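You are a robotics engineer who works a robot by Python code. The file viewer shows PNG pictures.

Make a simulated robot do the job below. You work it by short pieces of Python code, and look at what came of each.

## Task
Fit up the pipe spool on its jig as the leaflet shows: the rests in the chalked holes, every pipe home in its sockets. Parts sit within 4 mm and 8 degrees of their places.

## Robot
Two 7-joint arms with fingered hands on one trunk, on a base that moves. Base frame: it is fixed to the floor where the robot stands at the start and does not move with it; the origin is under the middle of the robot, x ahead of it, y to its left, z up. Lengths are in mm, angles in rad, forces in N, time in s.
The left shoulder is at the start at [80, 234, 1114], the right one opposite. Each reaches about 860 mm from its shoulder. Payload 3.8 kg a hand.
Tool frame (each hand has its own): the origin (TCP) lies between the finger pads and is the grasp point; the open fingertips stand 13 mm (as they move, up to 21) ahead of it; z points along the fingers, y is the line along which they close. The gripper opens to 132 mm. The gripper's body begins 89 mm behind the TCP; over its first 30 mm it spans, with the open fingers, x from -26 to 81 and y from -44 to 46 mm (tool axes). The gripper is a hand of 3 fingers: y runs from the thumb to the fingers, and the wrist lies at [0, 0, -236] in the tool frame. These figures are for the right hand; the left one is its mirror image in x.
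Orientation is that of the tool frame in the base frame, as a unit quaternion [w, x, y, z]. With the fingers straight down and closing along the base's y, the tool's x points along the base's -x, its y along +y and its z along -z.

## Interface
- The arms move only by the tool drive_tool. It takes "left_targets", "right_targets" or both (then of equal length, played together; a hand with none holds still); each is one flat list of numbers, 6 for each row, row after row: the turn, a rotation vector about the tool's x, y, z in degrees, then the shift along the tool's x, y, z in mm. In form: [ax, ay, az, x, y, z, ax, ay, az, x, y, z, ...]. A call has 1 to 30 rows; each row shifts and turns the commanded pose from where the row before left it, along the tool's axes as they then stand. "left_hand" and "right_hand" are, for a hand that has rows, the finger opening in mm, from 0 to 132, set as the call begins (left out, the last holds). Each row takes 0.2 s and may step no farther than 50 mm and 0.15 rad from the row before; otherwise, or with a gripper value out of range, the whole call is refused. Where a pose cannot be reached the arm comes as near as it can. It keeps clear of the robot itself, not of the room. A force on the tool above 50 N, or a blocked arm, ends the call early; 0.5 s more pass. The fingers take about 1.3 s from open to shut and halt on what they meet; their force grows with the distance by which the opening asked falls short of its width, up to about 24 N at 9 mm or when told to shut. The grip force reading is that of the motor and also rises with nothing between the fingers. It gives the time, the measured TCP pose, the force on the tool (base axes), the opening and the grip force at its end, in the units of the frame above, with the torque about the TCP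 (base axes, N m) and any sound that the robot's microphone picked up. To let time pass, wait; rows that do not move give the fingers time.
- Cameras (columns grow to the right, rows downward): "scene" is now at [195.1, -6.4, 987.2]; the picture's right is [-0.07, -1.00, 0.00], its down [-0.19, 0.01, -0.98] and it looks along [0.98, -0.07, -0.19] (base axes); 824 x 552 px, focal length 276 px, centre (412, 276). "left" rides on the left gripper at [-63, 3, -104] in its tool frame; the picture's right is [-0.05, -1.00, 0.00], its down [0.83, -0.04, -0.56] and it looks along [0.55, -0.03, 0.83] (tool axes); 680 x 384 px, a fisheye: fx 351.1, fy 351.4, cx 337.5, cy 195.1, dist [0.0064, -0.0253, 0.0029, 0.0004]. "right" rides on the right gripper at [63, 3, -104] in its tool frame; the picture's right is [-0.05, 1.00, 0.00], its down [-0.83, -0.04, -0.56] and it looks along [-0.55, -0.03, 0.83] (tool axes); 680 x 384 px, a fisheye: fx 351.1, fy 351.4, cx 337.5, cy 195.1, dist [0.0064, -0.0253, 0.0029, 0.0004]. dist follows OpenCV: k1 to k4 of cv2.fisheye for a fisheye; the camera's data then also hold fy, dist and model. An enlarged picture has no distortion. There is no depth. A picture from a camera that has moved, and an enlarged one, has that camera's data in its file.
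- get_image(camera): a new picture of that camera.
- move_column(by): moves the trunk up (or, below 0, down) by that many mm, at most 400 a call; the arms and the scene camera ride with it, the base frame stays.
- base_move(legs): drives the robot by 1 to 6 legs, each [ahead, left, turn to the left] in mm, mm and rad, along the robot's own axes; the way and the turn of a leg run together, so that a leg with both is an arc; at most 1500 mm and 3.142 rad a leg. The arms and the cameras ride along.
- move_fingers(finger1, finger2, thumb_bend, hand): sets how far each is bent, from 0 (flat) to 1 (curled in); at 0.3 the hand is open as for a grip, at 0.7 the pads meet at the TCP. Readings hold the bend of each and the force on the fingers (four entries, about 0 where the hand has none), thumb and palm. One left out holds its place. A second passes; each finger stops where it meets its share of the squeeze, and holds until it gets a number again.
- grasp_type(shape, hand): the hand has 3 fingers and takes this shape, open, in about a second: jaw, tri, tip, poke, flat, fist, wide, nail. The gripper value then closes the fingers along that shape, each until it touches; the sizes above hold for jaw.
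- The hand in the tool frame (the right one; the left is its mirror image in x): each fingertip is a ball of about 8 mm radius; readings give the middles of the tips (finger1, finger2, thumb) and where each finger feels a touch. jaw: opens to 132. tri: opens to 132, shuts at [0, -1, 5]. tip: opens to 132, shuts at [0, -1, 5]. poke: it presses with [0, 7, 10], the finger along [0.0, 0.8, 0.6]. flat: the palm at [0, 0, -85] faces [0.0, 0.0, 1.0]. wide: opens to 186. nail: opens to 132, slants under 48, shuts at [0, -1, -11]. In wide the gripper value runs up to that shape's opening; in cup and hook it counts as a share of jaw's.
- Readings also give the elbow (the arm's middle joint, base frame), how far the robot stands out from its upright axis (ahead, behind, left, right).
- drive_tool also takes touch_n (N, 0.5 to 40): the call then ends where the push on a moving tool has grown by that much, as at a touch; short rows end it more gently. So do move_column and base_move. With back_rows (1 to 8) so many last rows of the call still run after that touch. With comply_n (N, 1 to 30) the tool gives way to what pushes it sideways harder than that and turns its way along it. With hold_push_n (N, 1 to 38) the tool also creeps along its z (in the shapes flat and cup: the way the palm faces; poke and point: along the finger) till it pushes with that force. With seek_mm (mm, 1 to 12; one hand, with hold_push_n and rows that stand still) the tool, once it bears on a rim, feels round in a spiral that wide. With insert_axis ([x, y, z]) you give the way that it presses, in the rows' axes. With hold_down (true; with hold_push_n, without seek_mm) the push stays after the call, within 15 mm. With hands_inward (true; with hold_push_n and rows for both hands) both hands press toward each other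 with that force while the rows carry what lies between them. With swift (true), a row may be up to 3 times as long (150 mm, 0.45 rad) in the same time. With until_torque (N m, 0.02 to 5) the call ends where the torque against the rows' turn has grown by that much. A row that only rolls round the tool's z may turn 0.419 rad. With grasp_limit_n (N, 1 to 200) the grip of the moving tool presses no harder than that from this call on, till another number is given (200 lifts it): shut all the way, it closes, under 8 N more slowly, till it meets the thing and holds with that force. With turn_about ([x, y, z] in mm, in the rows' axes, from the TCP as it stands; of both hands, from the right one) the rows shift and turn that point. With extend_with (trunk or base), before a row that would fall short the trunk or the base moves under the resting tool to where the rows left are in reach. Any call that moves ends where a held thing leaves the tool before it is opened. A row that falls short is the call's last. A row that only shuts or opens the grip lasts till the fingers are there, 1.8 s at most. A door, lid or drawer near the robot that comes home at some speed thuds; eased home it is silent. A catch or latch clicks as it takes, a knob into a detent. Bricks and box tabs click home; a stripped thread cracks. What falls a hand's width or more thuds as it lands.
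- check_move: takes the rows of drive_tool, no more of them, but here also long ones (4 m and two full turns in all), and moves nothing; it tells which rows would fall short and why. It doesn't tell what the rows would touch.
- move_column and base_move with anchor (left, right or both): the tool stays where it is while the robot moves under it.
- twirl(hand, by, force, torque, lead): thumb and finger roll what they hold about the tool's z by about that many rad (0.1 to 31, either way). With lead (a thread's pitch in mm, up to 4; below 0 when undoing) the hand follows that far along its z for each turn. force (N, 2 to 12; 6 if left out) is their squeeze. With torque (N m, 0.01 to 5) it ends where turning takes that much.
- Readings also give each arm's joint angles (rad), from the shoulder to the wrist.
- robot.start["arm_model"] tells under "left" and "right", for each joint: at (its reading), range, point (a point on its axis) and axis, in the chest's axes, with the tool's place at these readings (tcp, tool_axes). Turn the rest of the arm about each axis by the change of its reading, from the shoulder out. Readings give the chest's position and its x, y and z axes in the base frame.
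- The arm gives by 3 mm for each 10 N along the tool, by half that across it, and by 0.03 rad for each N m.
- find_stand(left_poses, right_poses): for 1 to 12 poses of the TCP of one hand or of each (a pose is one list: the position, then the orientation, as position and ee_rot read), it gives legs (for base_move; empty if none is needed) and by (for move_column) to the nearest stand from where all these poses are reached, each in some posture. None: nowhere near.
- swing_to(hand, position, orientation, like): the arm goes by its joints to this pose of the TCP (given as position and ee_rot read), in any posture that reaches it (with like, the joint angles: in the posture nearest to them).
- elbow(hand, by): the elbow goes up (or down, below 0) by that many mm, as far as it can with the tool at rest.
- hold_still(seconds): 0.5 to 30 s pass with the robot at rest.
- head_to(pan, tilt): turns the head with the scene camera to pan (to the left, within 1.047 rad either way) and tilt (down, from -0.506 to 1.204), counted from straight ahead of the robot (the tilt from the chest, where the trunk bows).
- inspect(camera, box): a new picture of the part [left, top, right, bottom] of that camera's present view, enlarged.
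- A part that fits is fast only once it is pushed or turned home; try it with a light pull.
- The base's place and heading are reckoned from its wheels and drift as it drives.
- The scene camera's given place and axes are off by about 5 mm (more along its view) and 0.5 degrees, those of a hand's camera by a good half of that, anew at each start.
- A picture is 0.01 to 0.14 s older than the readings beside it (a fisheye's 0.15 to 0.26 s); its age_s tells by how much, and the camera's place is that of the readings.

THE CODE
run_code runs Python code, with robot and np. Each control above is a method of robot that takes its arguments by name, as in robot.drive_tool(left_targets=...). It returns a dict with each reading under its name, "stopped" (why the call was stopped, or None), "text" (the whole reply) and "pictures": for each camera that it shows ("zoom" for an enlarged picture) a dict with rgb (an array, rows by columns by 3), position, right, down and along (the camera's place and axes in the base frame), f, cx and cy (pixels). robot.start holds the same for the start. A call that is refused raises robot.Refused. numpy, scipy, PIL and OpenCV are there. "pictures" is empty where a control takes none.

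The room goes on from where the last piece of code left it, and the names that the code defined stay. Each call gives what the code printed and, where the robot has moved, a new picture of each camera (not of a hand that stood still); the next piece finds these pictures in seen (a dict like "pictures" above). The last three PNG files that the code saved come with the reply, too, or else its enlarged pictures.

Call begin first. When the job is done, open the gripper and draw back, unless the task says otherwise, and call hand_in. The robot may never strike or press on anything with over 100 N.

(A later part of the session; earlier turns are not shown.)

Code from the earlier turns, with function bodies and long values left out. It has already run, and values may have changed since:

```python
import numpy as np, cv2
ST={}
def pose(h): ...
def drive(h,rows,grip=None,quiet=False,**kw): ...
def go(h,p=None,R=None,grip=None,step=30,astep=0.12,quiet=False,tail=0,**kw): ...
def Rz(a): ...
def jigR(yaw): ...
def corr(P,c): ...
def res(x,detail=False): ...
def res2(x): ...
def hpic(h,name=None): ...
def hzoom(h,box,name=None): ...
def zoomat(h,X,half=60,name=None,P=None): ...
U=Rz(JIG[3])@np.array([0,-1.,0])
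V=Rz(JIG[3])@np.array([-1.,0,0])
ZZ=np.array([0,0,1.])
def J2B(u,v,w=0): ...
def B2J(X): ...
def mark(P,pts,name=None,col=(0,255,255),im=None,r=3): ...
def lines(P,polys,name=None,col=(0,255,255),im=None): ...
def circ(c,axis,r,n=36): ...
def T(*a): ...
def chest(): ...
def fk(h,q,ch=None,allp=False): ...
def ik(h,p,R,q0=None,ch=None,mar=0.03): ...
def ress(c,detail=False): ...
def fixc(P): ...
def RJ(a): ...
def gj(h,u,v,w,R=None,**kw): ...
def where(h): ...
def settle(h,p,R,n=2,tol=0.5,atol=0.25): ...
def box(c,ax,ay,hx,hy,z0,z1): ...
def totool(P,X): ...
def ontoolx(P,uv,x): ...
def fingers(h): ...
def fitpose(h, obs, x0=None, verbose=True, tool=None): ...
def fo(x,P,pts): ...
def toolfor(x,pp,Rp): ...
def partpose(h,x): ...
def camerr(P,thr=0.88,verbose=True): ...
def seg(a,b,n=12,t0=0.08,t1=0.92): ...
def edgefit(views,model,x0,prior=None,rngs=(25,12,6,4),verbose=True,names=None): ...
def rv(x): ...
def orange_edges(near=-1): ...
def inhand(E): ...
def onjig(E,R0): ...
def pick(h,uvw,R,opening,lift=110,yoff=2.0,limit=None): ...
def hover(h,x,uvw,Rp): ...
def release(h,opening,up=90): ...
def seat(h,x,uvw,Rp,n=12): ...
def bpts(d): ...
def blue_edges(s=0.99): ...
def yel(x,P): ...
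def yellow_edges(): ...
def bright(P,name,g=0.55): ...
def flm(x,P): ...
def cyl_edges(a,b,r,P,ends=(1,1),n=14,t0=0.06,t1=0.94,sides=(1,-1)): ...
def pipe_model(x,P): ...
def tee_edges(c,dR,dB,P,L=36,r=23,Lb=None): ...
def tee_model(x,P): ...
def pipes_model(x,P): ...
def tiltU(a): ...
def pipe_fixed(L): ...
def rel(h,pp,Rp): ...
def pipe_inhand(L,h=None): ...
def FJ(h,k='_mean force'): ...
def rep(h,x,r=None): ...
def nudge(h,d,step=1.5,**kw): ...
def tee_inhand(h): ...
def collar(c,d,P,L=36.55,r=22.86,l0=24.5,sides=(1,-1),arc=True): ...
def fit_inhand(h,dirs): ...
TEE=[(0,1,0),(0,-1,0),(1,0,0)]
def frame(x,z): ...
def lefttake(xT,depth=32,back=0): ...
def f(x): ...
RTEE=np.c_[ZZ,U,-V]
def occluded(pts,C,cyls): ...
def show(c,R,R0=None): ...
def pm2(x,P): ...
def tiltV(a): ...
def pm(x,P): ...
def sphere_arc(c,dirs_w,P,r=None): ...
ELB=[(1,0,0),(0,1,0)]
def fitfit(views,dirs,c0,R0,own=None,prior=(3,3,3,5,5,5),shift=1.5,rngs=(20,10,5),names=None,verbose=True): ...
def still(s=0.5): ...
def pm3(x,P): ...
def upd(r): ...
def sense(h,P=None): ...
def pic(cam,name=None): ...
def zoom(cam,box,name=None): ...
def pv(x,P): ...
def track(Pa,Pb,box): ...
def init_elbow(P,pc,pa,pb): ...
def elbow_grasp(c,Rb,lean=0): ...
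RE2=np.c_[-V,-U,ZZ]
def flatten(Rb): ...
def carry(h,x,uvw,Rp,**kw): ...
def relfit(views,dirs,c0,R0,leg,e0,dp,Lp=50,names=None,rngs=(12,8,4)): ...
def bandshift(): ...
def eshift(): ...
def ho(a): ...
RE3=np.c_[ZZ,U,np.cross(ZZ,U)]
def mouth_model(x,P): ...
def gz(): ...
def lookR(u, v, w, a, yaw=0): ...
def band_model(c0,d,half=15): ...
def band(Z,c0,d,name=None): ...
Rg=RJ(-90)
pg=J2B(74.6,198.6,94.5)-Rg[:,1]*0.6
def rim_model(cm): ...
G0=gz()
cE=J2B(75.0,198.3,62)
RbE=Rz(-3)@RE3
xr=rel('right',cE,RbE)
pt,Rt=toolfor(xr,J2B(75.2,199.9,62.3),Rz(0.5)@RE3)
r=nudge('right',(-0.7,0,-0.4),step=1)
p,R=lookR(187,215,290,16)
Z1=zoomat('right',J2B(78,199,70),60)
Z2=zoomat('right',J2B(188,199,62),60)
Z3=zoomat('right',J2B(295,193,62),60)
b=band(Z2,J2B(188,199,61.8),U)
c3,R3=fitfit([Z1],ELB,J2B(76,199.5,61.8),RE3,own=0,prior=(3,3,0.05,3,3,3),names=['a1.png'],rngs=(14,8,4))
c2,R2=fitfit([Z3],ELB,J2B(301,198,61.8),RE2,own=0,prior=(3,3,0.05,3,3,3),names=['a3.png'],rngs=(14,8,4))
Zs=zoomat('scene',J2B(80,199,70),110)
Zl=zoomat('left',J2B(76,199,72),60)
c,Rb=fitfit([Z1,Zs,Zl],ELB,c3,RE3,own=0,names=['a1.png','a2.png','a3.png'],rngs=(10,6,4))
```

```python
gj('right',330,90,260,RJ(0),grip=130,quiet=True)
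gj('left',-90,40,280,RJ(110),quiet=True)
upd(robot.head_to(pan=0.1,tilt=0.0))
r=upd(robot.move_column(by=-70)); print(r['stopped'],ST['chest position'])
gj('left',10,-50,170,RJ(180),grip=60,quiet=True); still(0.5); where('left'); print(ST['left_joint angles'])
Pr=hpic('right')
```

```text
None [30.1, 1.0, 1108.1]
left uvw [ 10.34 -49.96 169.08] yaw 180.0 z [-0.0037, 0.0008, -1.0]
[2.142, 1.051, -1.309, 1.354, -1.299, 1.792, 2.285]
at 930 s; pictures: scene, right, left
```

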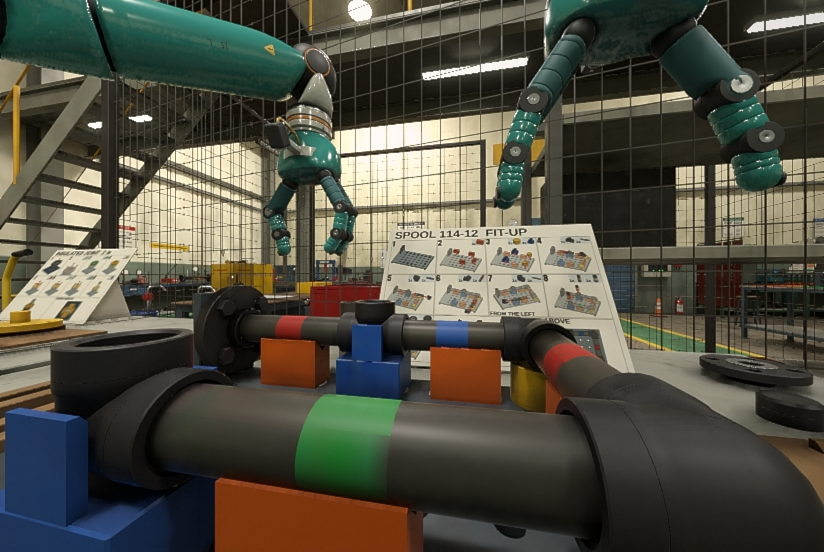

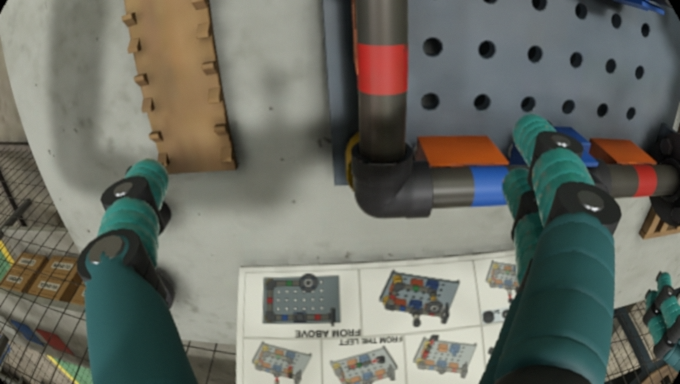

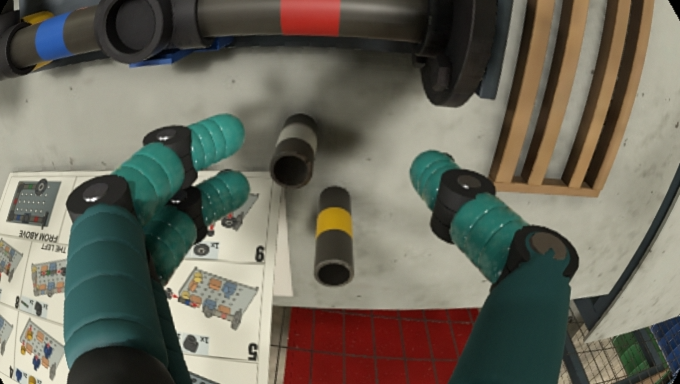

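```python
from PIL import Image
def upright(x,P):
    b=J2B(x[0],x[1],x[2]); t=b+ZZ*x[3]
    a=np.linspace(0,2*np.pi,25)[:-1]; e=np.cos(a)[:,None]*U+np.sin(a)[:,None]*V
    return cyl_edges(b,t,16.7,P,n=16)
Zw=zoomat('left',J2B(42,-120,10),55); Zy=zoomat('left',J2B(5,-198,20),65)
xw=edgefit([Zw],upright,np.array([42,-120,-32.5,76.2]),prior=[5,5,0.3,3],names=['a1.png']); print(xw)
xy=edgefit([Zy],upright,np.array([5,-198,-32.5,101.6]),prior=[5,5,0.3,3],names=['a2.png']); print(xy)
Zq=hzoom('right',[245,255,475,384],None); Image.fromarray(Zq['rgb'][::-1,::-1]).save('a3.png')
```

```text
fit [  38.12 -120.97  -32.53   80.89] n 56 med 0.84 in2px 0.84
[  38.12 -120.97  -32.53   80.89]
fit [   1.56 -198.77  -32.42   93.04] n 48 med 0.66 in2px 0.96
[   1.56 -198.77  -32.42   93.04]
at 930 s; pictures: a1.png, a2.png, a3.png
```

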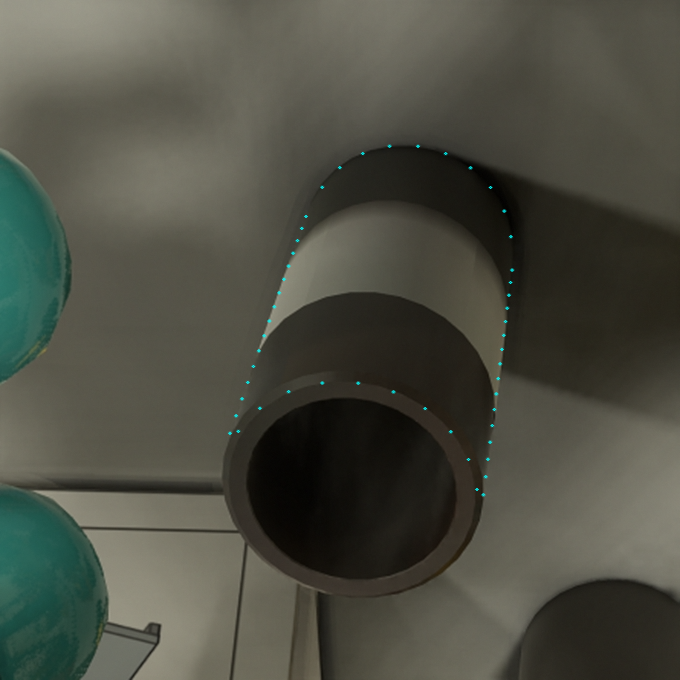

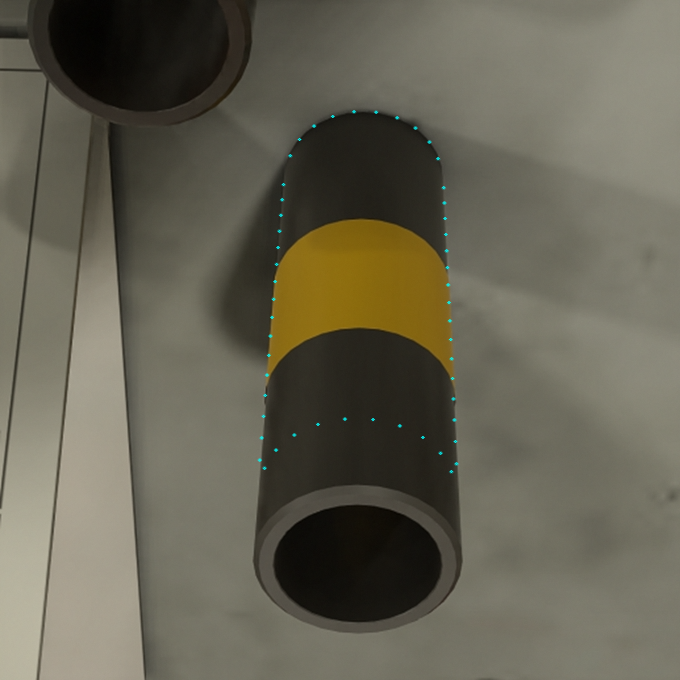

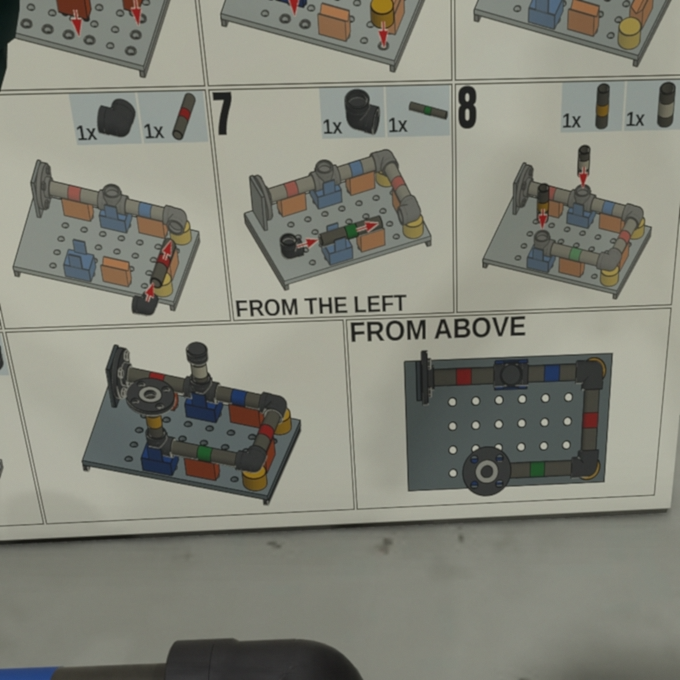

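```python
def vpipe(b,t,P):
    d=(t-b)/np.linalg.norm(t-b); e=np.asarray(P['position'],float)-t; e-=d*(e@d); e/=np.linalg.norm(e); f=np.cross(d,e)
    E=cyl_edges(b,t,16.7,P,ends=(1,0),n=16)
    if (np.asarray(P['position'],float)-t)@d>20:
        a=np.linspace(0,2*np.pi,25)[:-1]; E.append(t+13.32*(np.cos(a)[:,None]*e+np.sin(a)[:,None]*f))
    a=np.linspace(-1.2,1.2,12); s=-1 if (np.asarray(P['position'],float)-t)@d>0 else 1
    E.append(t-d*0.5+16.5*s*(np.cos(a)[:,None]*e+np.sin(a)[:,None]*f))
    return E
def upright(x,P):
    b=J2B(x[0],x[1],x[2]); return vpipe(b,b+ZZ*x[3],P)
gj('left',38,-119,100,RJ(180),quiet=True); still(0.5); where('left'); print(ST['left_joint angles'])
Zw2=zoomat('left',J2B(38,-121,15),70); Zy2=zoomat('left',J2B(2,-199,25),85)
xw=edgefit([Zw,Zw2],upright,np.array([38.1,-121,-32.5,80.]),prior=[5,5,1,3],names=['a3.png','a1.png']); print(xw)
xy=edgefit([Zy,Zy2],upright,np.array([1.6,-198.8,-32.5,109.]),prior=[5,5,1,3],names=['a3.png','a2.png']); print(xy)
```

```text
left uvw [  38.43 -119.32  100.42] yaw 180.01 z [0.002, -0.0052, -1.0]
[2.063, 0.817, -1.358, 1.028, -1.395, 1.682, 2.143]
fit [  38.46 -121.59  -34.96   80.42] n 153 med 1.63 in2px 0.58
[  38.46 -121.59  -34.96   80.42]
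fit [   1.52 -200.42  -35.72  111.33] n 160 med 0.97 in2px 0.84
[   1.52 -200.42  -35.72  111.33]
at 931 s; pictures: scene, left, a1.png, a3.png, a2.png
```

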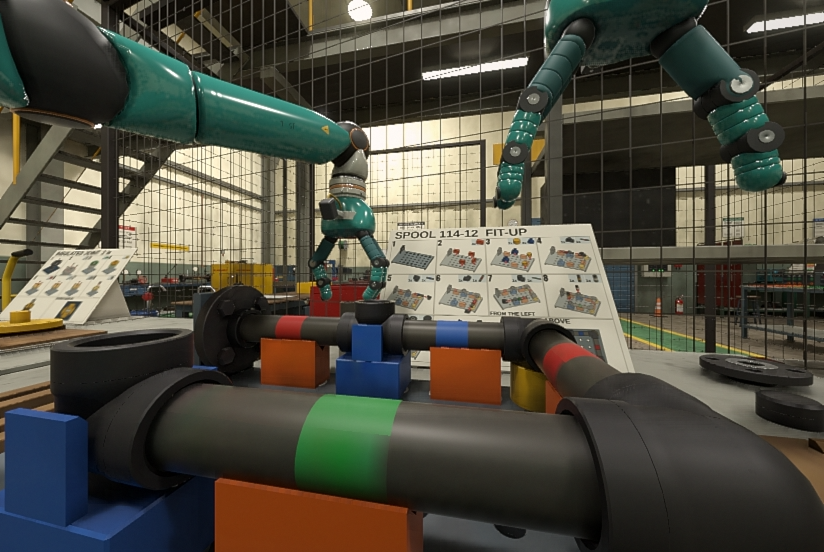

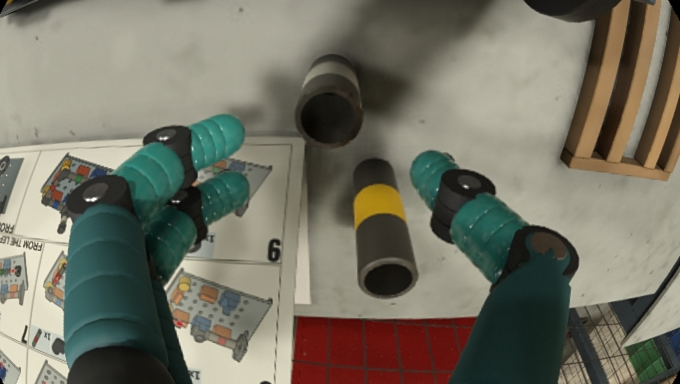

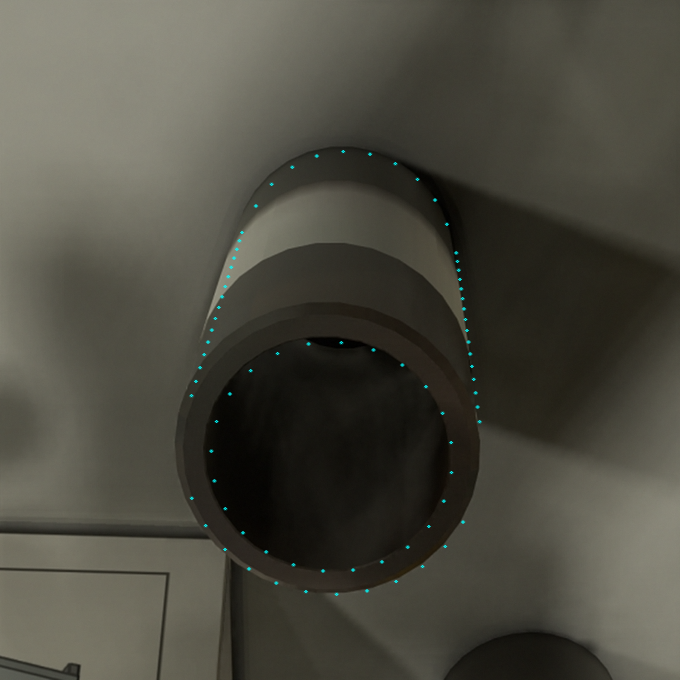

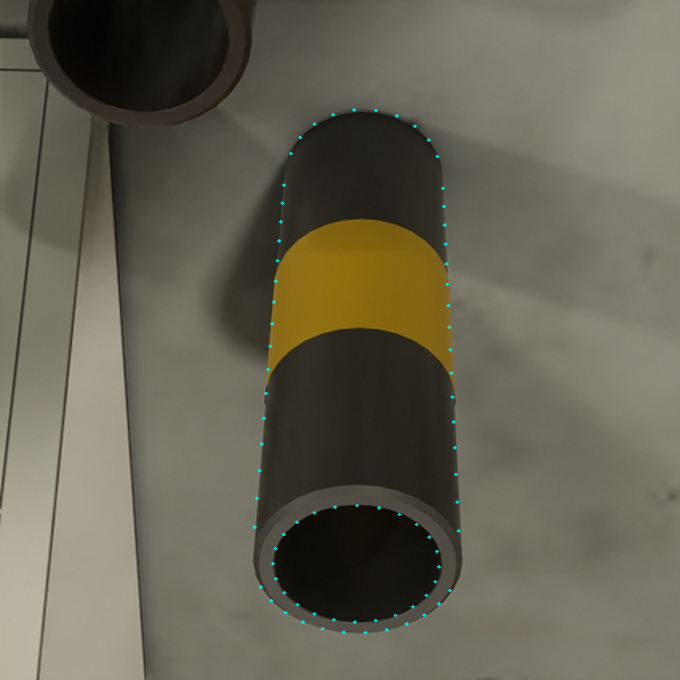

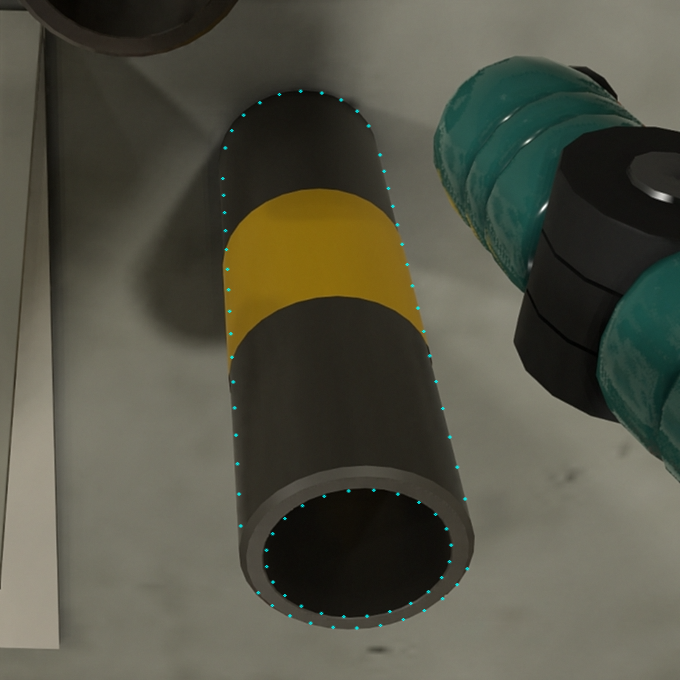

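```python
pick('left',(38.9,-120.8,27),RJ(180),56,lift=0,yoff=-1.5)
p0,R0=pose('left')
go('left',p0+[0,0,25],R0,step=8,quiet=True); still(0.5); print(FJ('left'),ST['left_grip_width'])
go('left',p0+[0,0,160],R0,step=25,quiet=True); still(0.5); where('left'); fingers('left')
def vin(L,h):
    def m(x,P):
        p,R=P['tool'] if 'tool' in P else pose(h); t=p+R@x[:3]; d=R@rv([x[3],x[4],0])[:,2]
        return vpipe(t+d*L,t,P)
    return m
p,R=pose('left')
Z=zoomat('left',p+R@[0,0,10],120); Zs=zoomat('scene',p+R@[0,0,20],50)
xin=edgefit([Z],vin(80,'left'),np.array([0,1.5,-20.5,0,0]),prior=[2,2,2,3,3],names=['a1.png'],rngs=(14,8,4)); print(xin)
```

```text
left uvw [  37.96 -120.57   27.96] yaw 179.93 z [-0.0003, 0.0045, -1.0]
left t 936.9 p [632.2 157.6 920.8] z [0.0, 0.004, -1.0] y [-0.102, -0.995, -0.004] F [0.0, -0.7, 0.4] T [-0.04, 0.02, 0.02] w 26.7 gf 18.1 stop: None
  bend [0.62, 0.63, 0.62] ff [7.7, 7.1, 0.1, 0.0, 14.6, 0.1] tips [[-12.2, 22.4, 4.5], [12.1, 20.6, 5.3], [0.3, -21.3, 3.6]]
[ 0.18  0.45 -1.65] 26.0
left uvw [  38.44 -123.2   187.26] yaw 179.95 z [0.0002, 0.004, -1.0]
  bend [0.62, 0.63, 0.62] ff [12.1, 9.8, 0.1, 0.0, 21.4, 0.0] tips [[-11.9, 20.5, 4.8], [12.1, 20.6, 5.3], [-0.3, -20.5, 4.1]]
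fit [ -1.69   1.47 -19.41   0.88   1.08] n 83 med 0.45 in2px 0.94
[ -1.69   1.47 -19.41   0.88   1.08]
at 941 s; pictures: scene, left, a1.png
```

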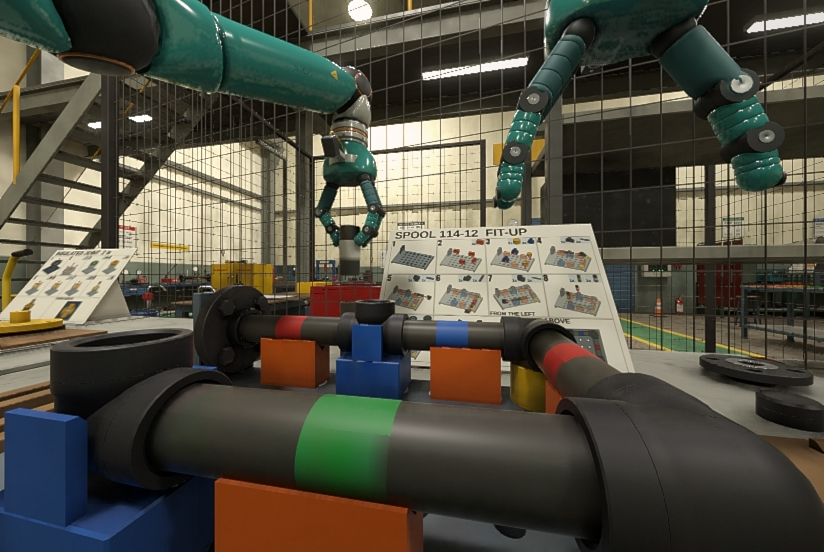

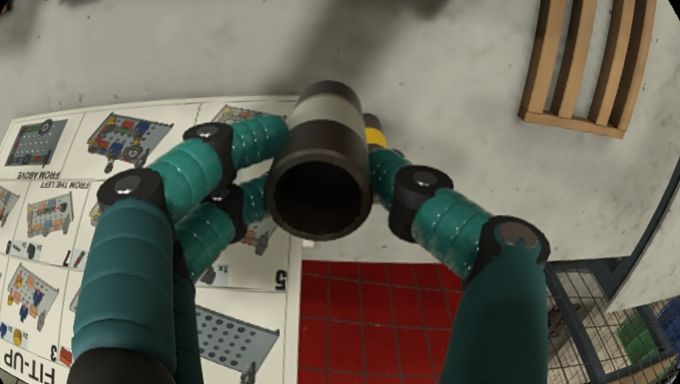

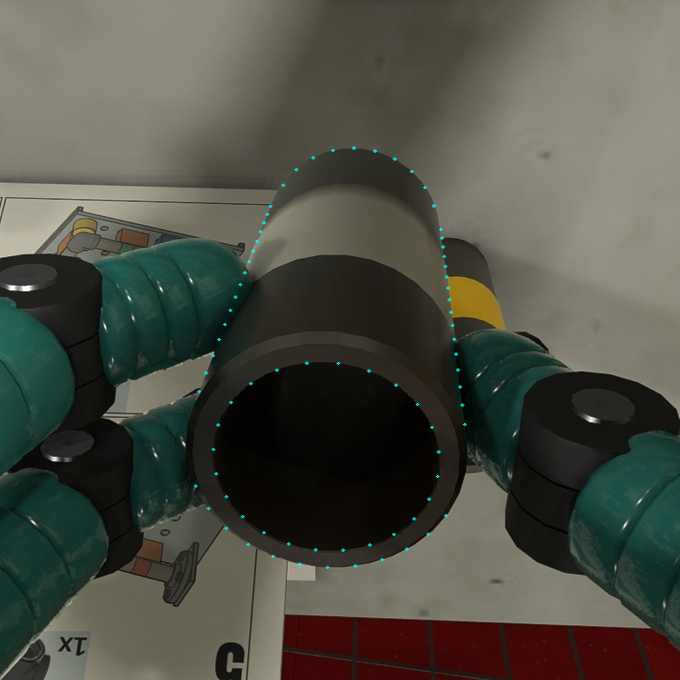

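```python
def pipe_part(h,x,L):
    p,R=pose(h); t=p+R@x[:3]; d=R@rv([x[3],x[4],0])[:,2]; up=-d; e=R[:,0]-up*(R[:,0]@up); e/=np.linalg.norm(e)
    return rel(h,t+d*L,np.c_[e,np.cross(up,e),up])
xl=pipe_part('left',xin,80)
def RUP(a): 
    e=RJ(a)[:,0]; return np.c_[e,np.cross(ZZ,e),ZZ]
gj('right',290,20,190,RJ(70),quiet=True); print(ST['right_joint angles'])
carry('left',xl,(70,-40,130),RUP(180)); carry('left',xl,(124.7,0,130),RUP(180)); carry('left',xl,(124.7,0,110),RUP(180),step=8,touch_n=5); still(0.5)
b0,Rb0=partpose('left',xl); print(B2J(b0)); where('left'); where('right')
cT=J2B(124.6,0,61.8)
Zl=zoomat('left',cT+[0,0,40],70,'a1.png'); Zs=zoomat('scene',cT+[0,0,35],45,'a2.png'); Zr=zoomat('right',cT+[0,0,35],55,'a3.png')
print(TEE, np.c_[U,V,ZZ].T@RTEE)
```

```text
[2.171, 0.941, -1.189, 1.663, 1.932, -1.792, -1.419]
[122.    -2.44 111.01]
left uvw [120.76  -3.53 171.55] yaw 180.09 z [-0.0166, -0.0147, -0.9998]
right uvw [291.45  20.89 190.86] yaw 69.79 z [0.0001, 0.0053, -1.0]
[(0, 1, 0), (0, -1, 0), (1, 0, 0)] [[ 0.  1. -0.]
 [ 0.  0. -1.]
 [ 1.  0.  0.]]
at 947 s; pictures: scene, right, left, a1.png, a2.png, a3.png
```

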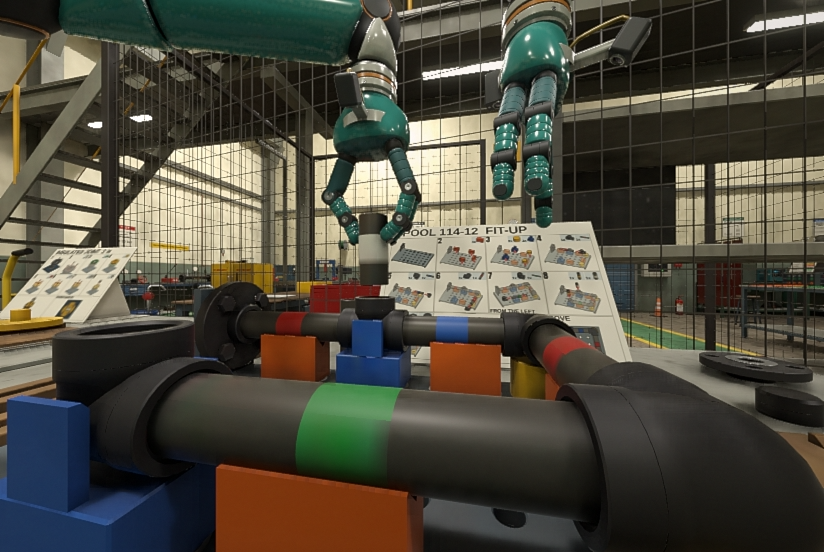

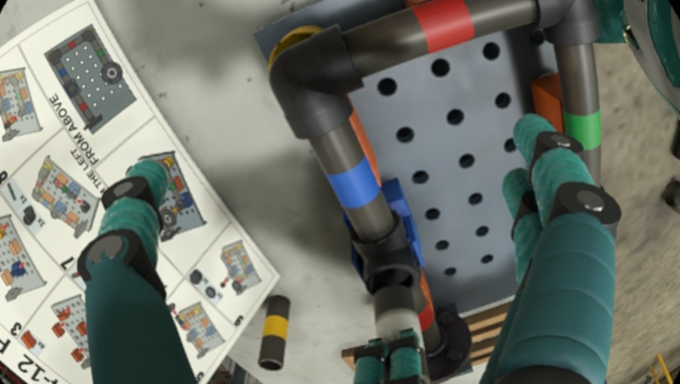

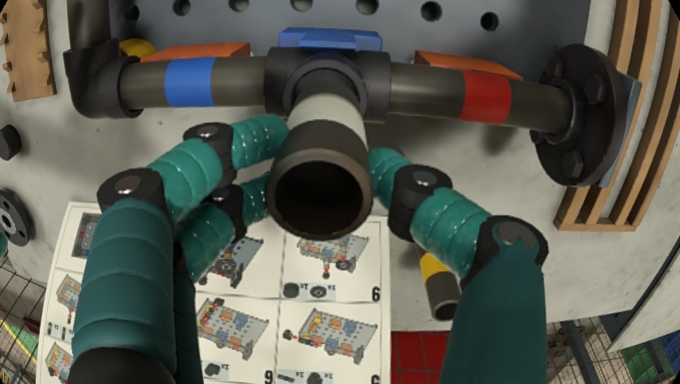

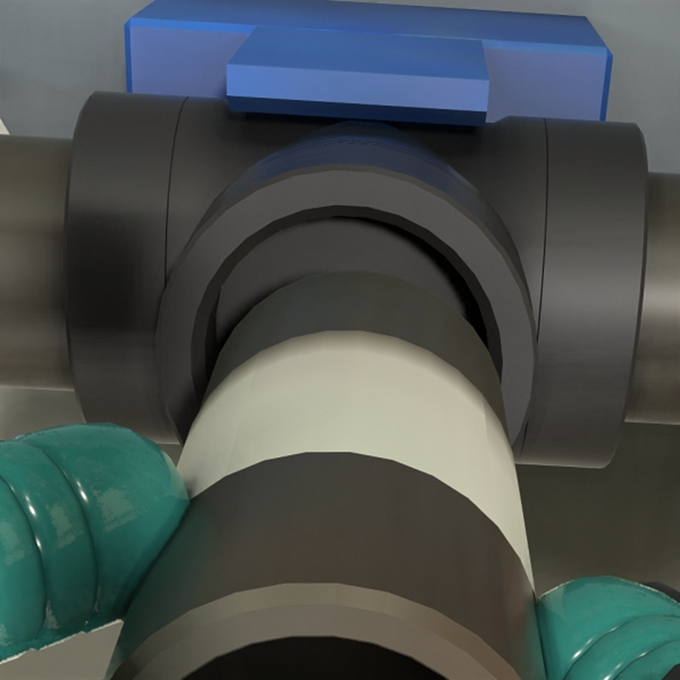

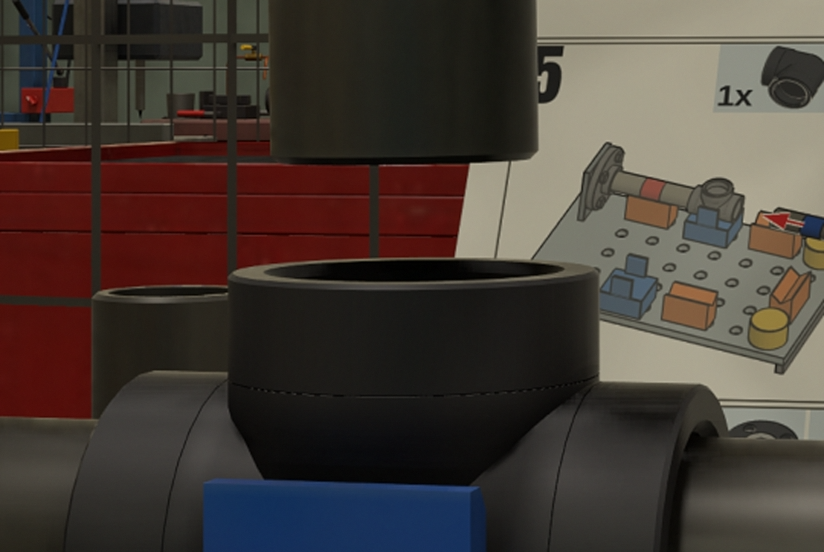

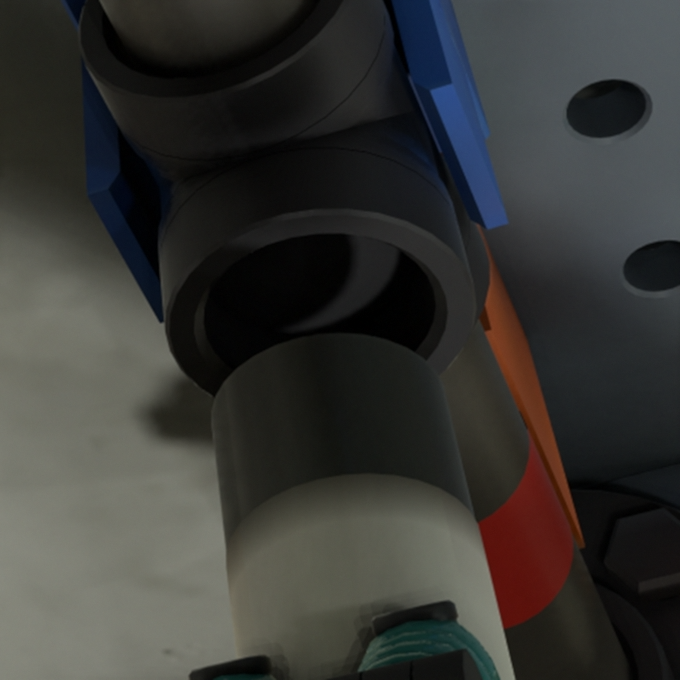

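```python
d,c,Rb=relfit([Zl,Zs,Zr],TEE,cT,RTEE,2,b0,Rb0[:,2],Lp=35,names=['a1.png','a2.png','a3.png'],rngs=(25,14,8,4))
print(ST['chest position'], ST['left_raw'] if 'left_raw' in ST else '', ST.get('left_shift'))
```

```text
pipe end [123.02  -1.67 111.95] minus mouth [-2.1  -1.59 13.56] fitting [125.07  -0.4   61.85] turn [ 0.49 -0.07  0.14]
[31.8, 0.6, 1106.7] [ 506.5   87.1 1064.4] [-0.44 -0.07 -0.73]
at 947 s; pictures: a1.png, a2.png, a3.png
```

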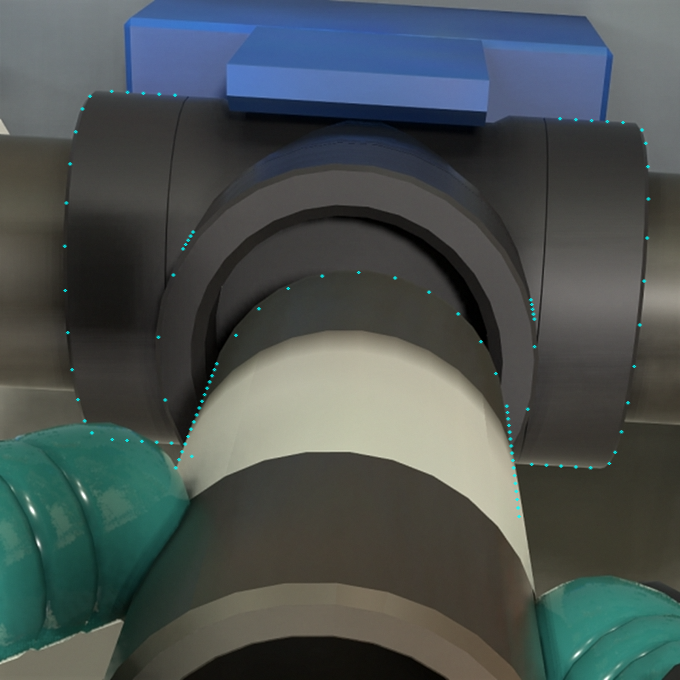

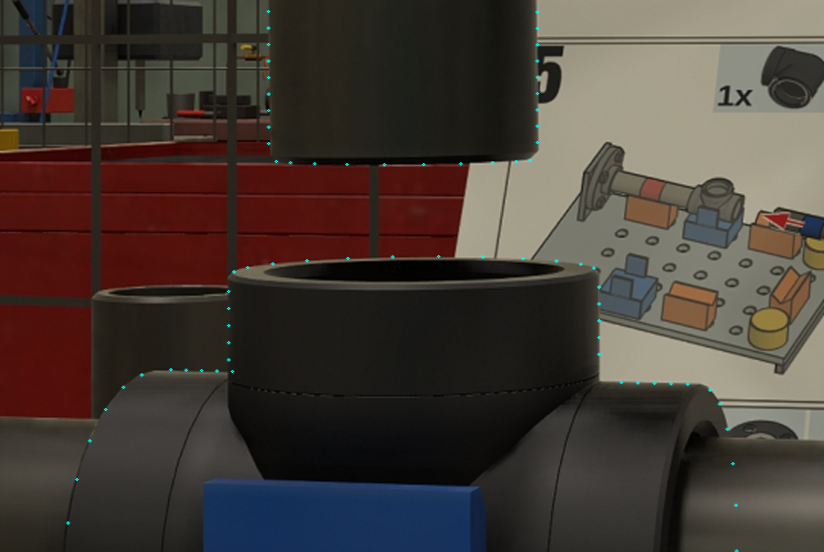

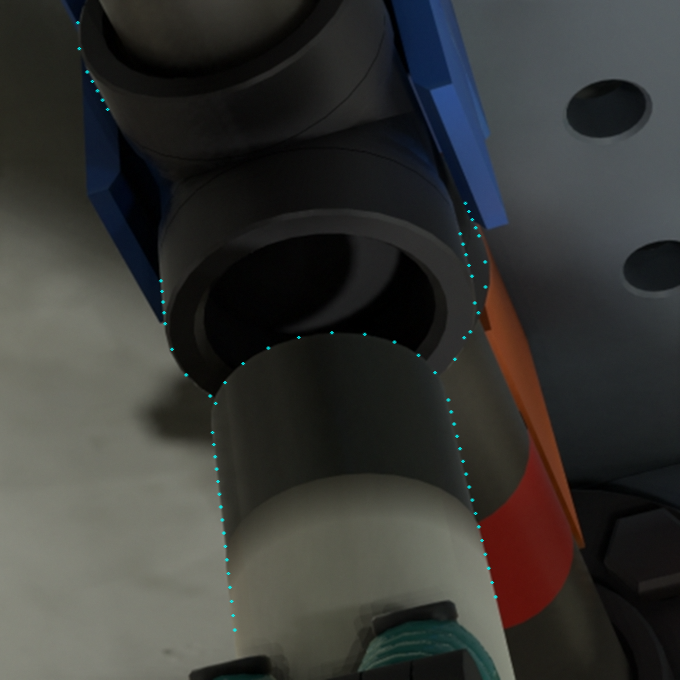

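```python
r=nudge('left',(2.1,1.6,-10),step=3,touch_n=5); rep('left',xl,r)
b0,Rb0=partpose('left',xl)
Zl=zoomat('left',cT+[0,0,40],70); Zs=zoomat('scene',cT+[0,0,35],45); Zr=zoomat('right',cT+[0,0,35],55)
d,c,Rb=relfit([Zl,Zs,Zr],TEE,c,Rb,2,b0+U*1.0+V*0.8+ZZ*0.9,Rb0[:,2],Lp=35,names=['a1.png','a2.png','a3.png'],rngs=(12,8,4))
```

```text
part [123.17  -0.27 101.11] F(u,v,w) [ 0.08 -0.14 -1.73] T [-0.01, -0.02, -0.01] w 25.1 | 
pipe end [124.65   0.45 102.48] minus mouth [-0.3   0.38  4.11] fitting [124.95  -0.29  61.82] turn [0.08 0.06 0.01]
at 949 s; pictures: scene, left, a1.png, a2.png, a3.png
```

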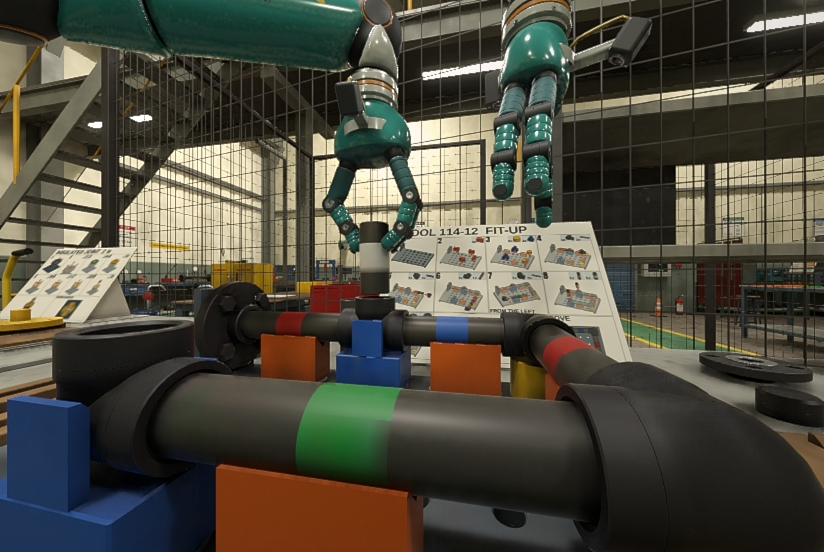

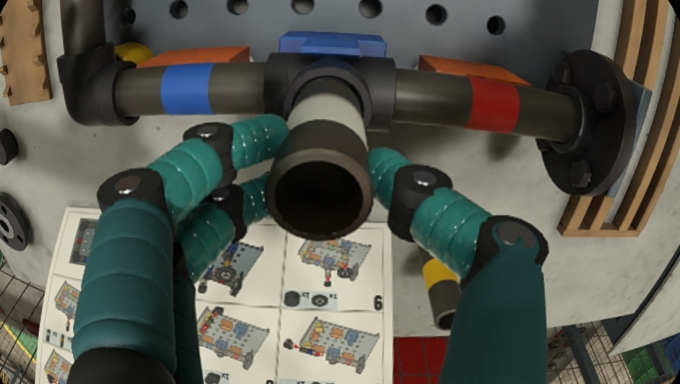

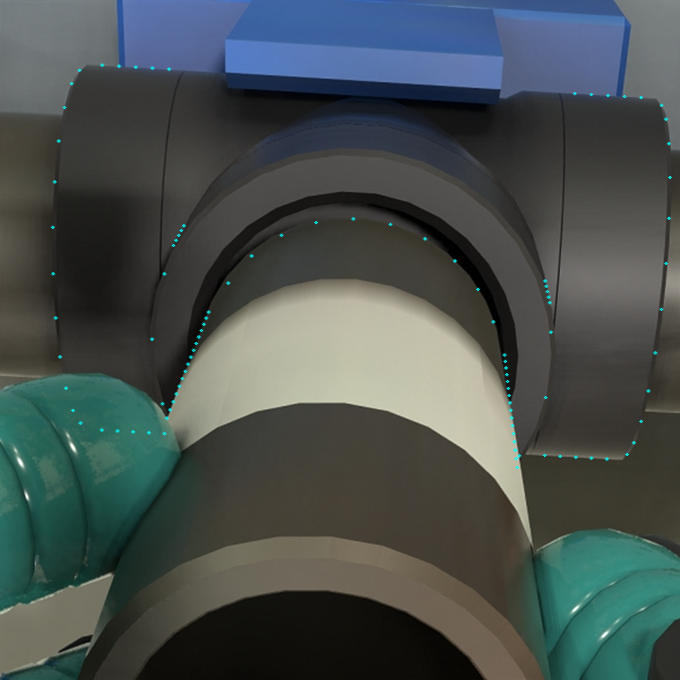

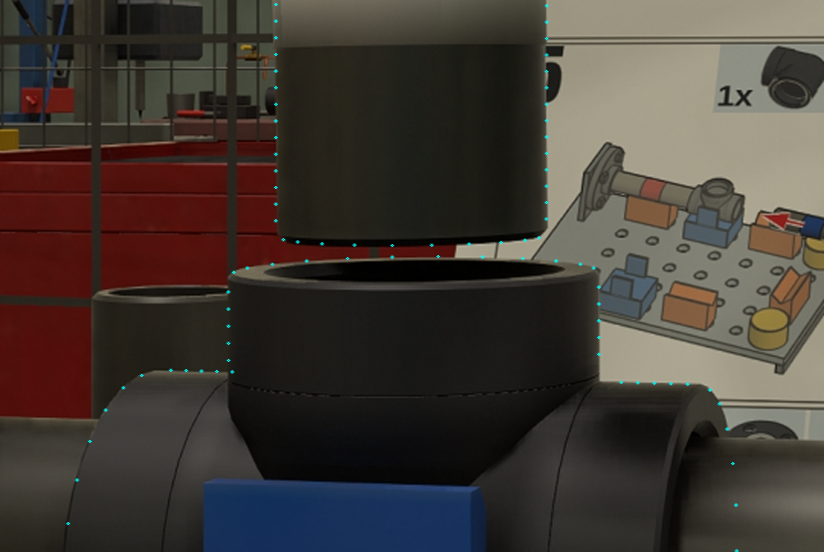

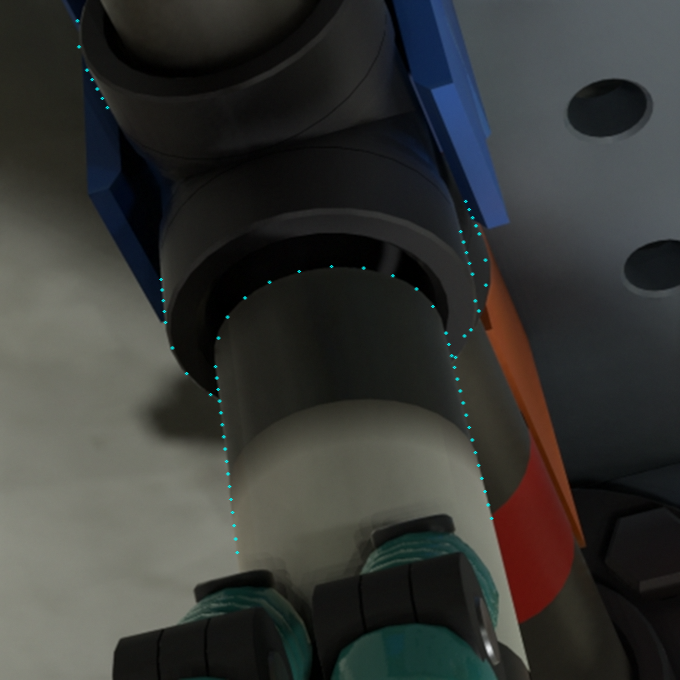

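```python
w_start=B2J(partpose('left',xl)[0])[2]
r=nudge('left',(0.2,-0.3,-9),step=1.5,touch_n=5); rep('left',xl,r)
for i in range(8):
    F=FJ('left')
    if F[2]>4: break
    du=float(np.clip(0.2*F[0],-0.4,0.4)); dv=float(np.clip(0.2*F[1],-0.4,0.4))
    r=nudge('left',(du,dv,-2 if i<3 else -1.2),step=1,touch_n=8); rep('left',xl,r)
print('went down',w_start-B2J(partpose('left',xl)[0])[2])
Zs=zoomat('scene',cT+[0,0,60],70,'a2.png')
```

```text
part [124.52   0.33  92.78] F(u,v,w) [ 0.27 -0.42 -1.7 ] T [0.0, -0.03, 0.0] w 25.1 | 
part [123.83  -0.22  90.26] F(u,v,w) [-0.04  0.07 -1.79] T [0.04, -0.02, 0.01] w 25.1 | 
part [123.97  -1.83  87.61] F(u,v,w) [-0.13  0.15 -1.77] T [0.03, 0.0, 0.0] w 25.1 | 
part [122.77  -0.56  85.93] F(u,v,w) [-0.32 -0.3  -1.66] T [0.01, -0.01, 0.02] w 25.1 | 
part [124.43  -1.27  85.45] F(u,v,w) [-0.2   0.01 -1.65] T [-0.04, 0.0, -0.03] w 25.1 | 
part [124.22  -0.18  84.12] F(u,v,w) [ 0.24 -0.7   2.47] T [0.04, 0.0, 0.01] w 25.4 | 
part [124.33  -0.38  83.95] F(u,v,w) [ 0.46 -1.1   4.42] T [0.08, -0.03, 0.0] w 25.4 | 
went down 17.162747513899717
at 960 s; pictures: scene, left, a2.png
```

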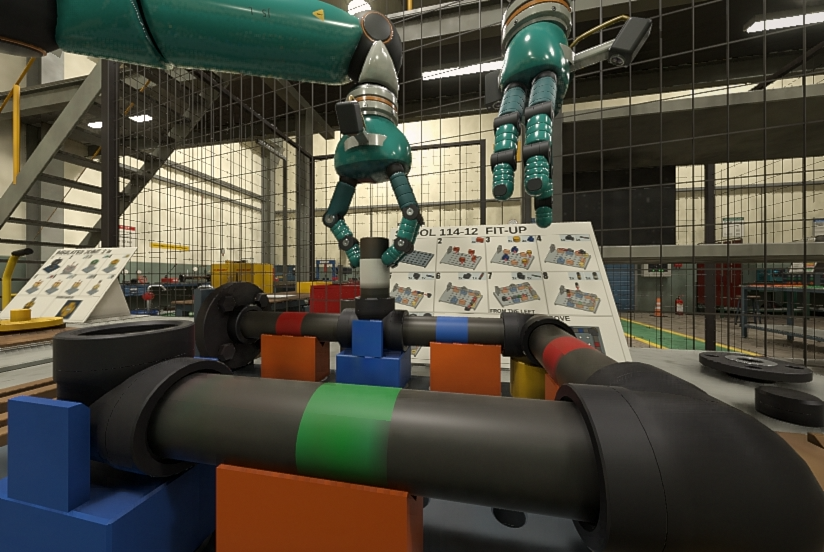

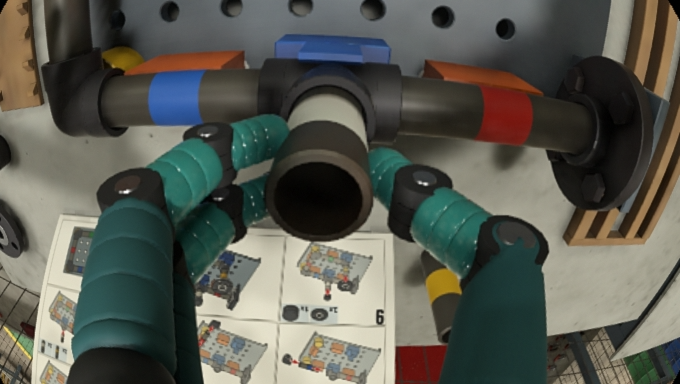

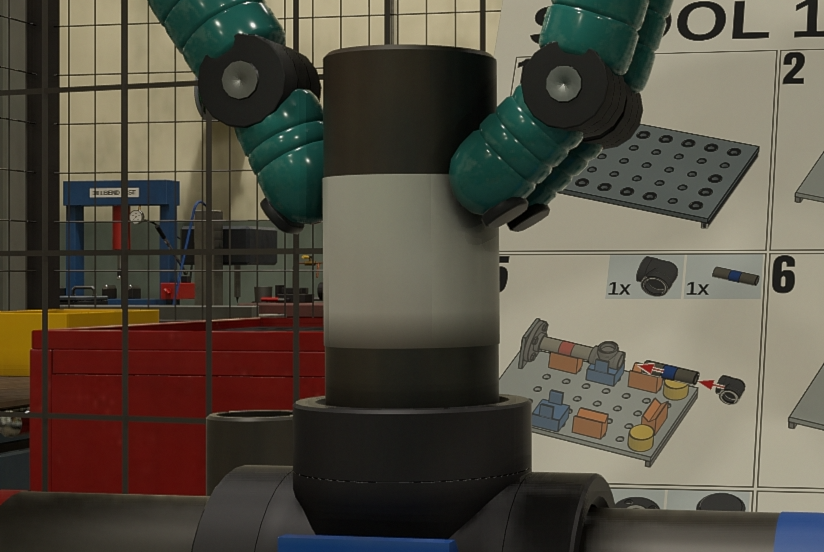

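```python
r=nudge('left',(0,0,0.8),step=1); rep('left',xl,r)
upd(robot.move_fingers(finger1=0.52,finger2=0.52,thumb_bend=0.52,hand='left')); still(0.5); fingers('left')
nudge('left',(0,0,30),step=10); nudge('left',(0,0,45),step=20)
gj('left',100,-20,215,RJ(180),quiet=True); still(0.5)
def vfree(L,views):
    def m(x,P):
        i=[k for k,v in enumerate(views) if v is P][0]; sh=x[5+3*i:8+3*i]
        b=J2B(x[0],x[1],x[2])+sh; d=ZZ+np.radians(x[3])*U+np.radians(x[4])*V; d/=np.linalg.norm(d)
        E=vpipe(b+d*15,b+d*L,P)
        return [e for e in E if not (len(e)==10)]
    return m
def plumb(L,uv,cams,names=None,w0=85.6):
    X=J2B(uv[0],uv[1],w0+L/2); views=[zoomat(h,X,half) for h,half in cams]
    x=edgefit(views,vfree(L,views),np.r_[uv[0],uv[1],w0,0,0,np.zeros(3*len(views))],prior=[3,3,3,3,3]+[1.0]*(3*len(views)),rngs=(14,8,4),names=names,verbose=False)
    print('foot',x[:3],'lean deg to +u,+v',x[3:5],'top at',x[:2]+np.radians(x[3:5])*L,'shifts',x[5:]); return x
x=plumb(80,(125,0),[('left',100),('scene',70),('right',70)],['a1.png','a2.png','a3.png'])
```

```text
part [124.34  -0.42  84.03] F(u,v,w) [ 0.15 -1.19  3.22] T [0.03, -0.05, 0.01] w 25.4 | 
  bend [0.52, 0.52, 0.51] ff [0.0, 0.0, 0.0, 0.0, 0.1, 0.1] tips [[-12.0, 38.2, 5.2], [12.2, 37.9, 5.2], [-0.5, -39.7, 3.8]]
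Traceback (most recent call last):
  File "code147", line 16, in <module>
    x=plumb(80,(125,0),[('left',100),('scene',70),('right',70)],['a1.png','a2.png','a3.png'])
  File "code147", line 14, in plumb
    x=edgefit(views,vfree(L,views),np.r_[uv[0],uv[1],w0,0,0,np.zeros(3*len(views))],prior=[3,3,3,3,3]+[1.0]*(3*len(views)),rngs=(14,8,4),names=names,verbose=False)
ValueError: operands could not be broadcast together with shapes (24,2) (12,2)
at 965 s; pictures: scene, left, 1758_zoom.png, 1760_zoom.png, 1763_zoom.png
```

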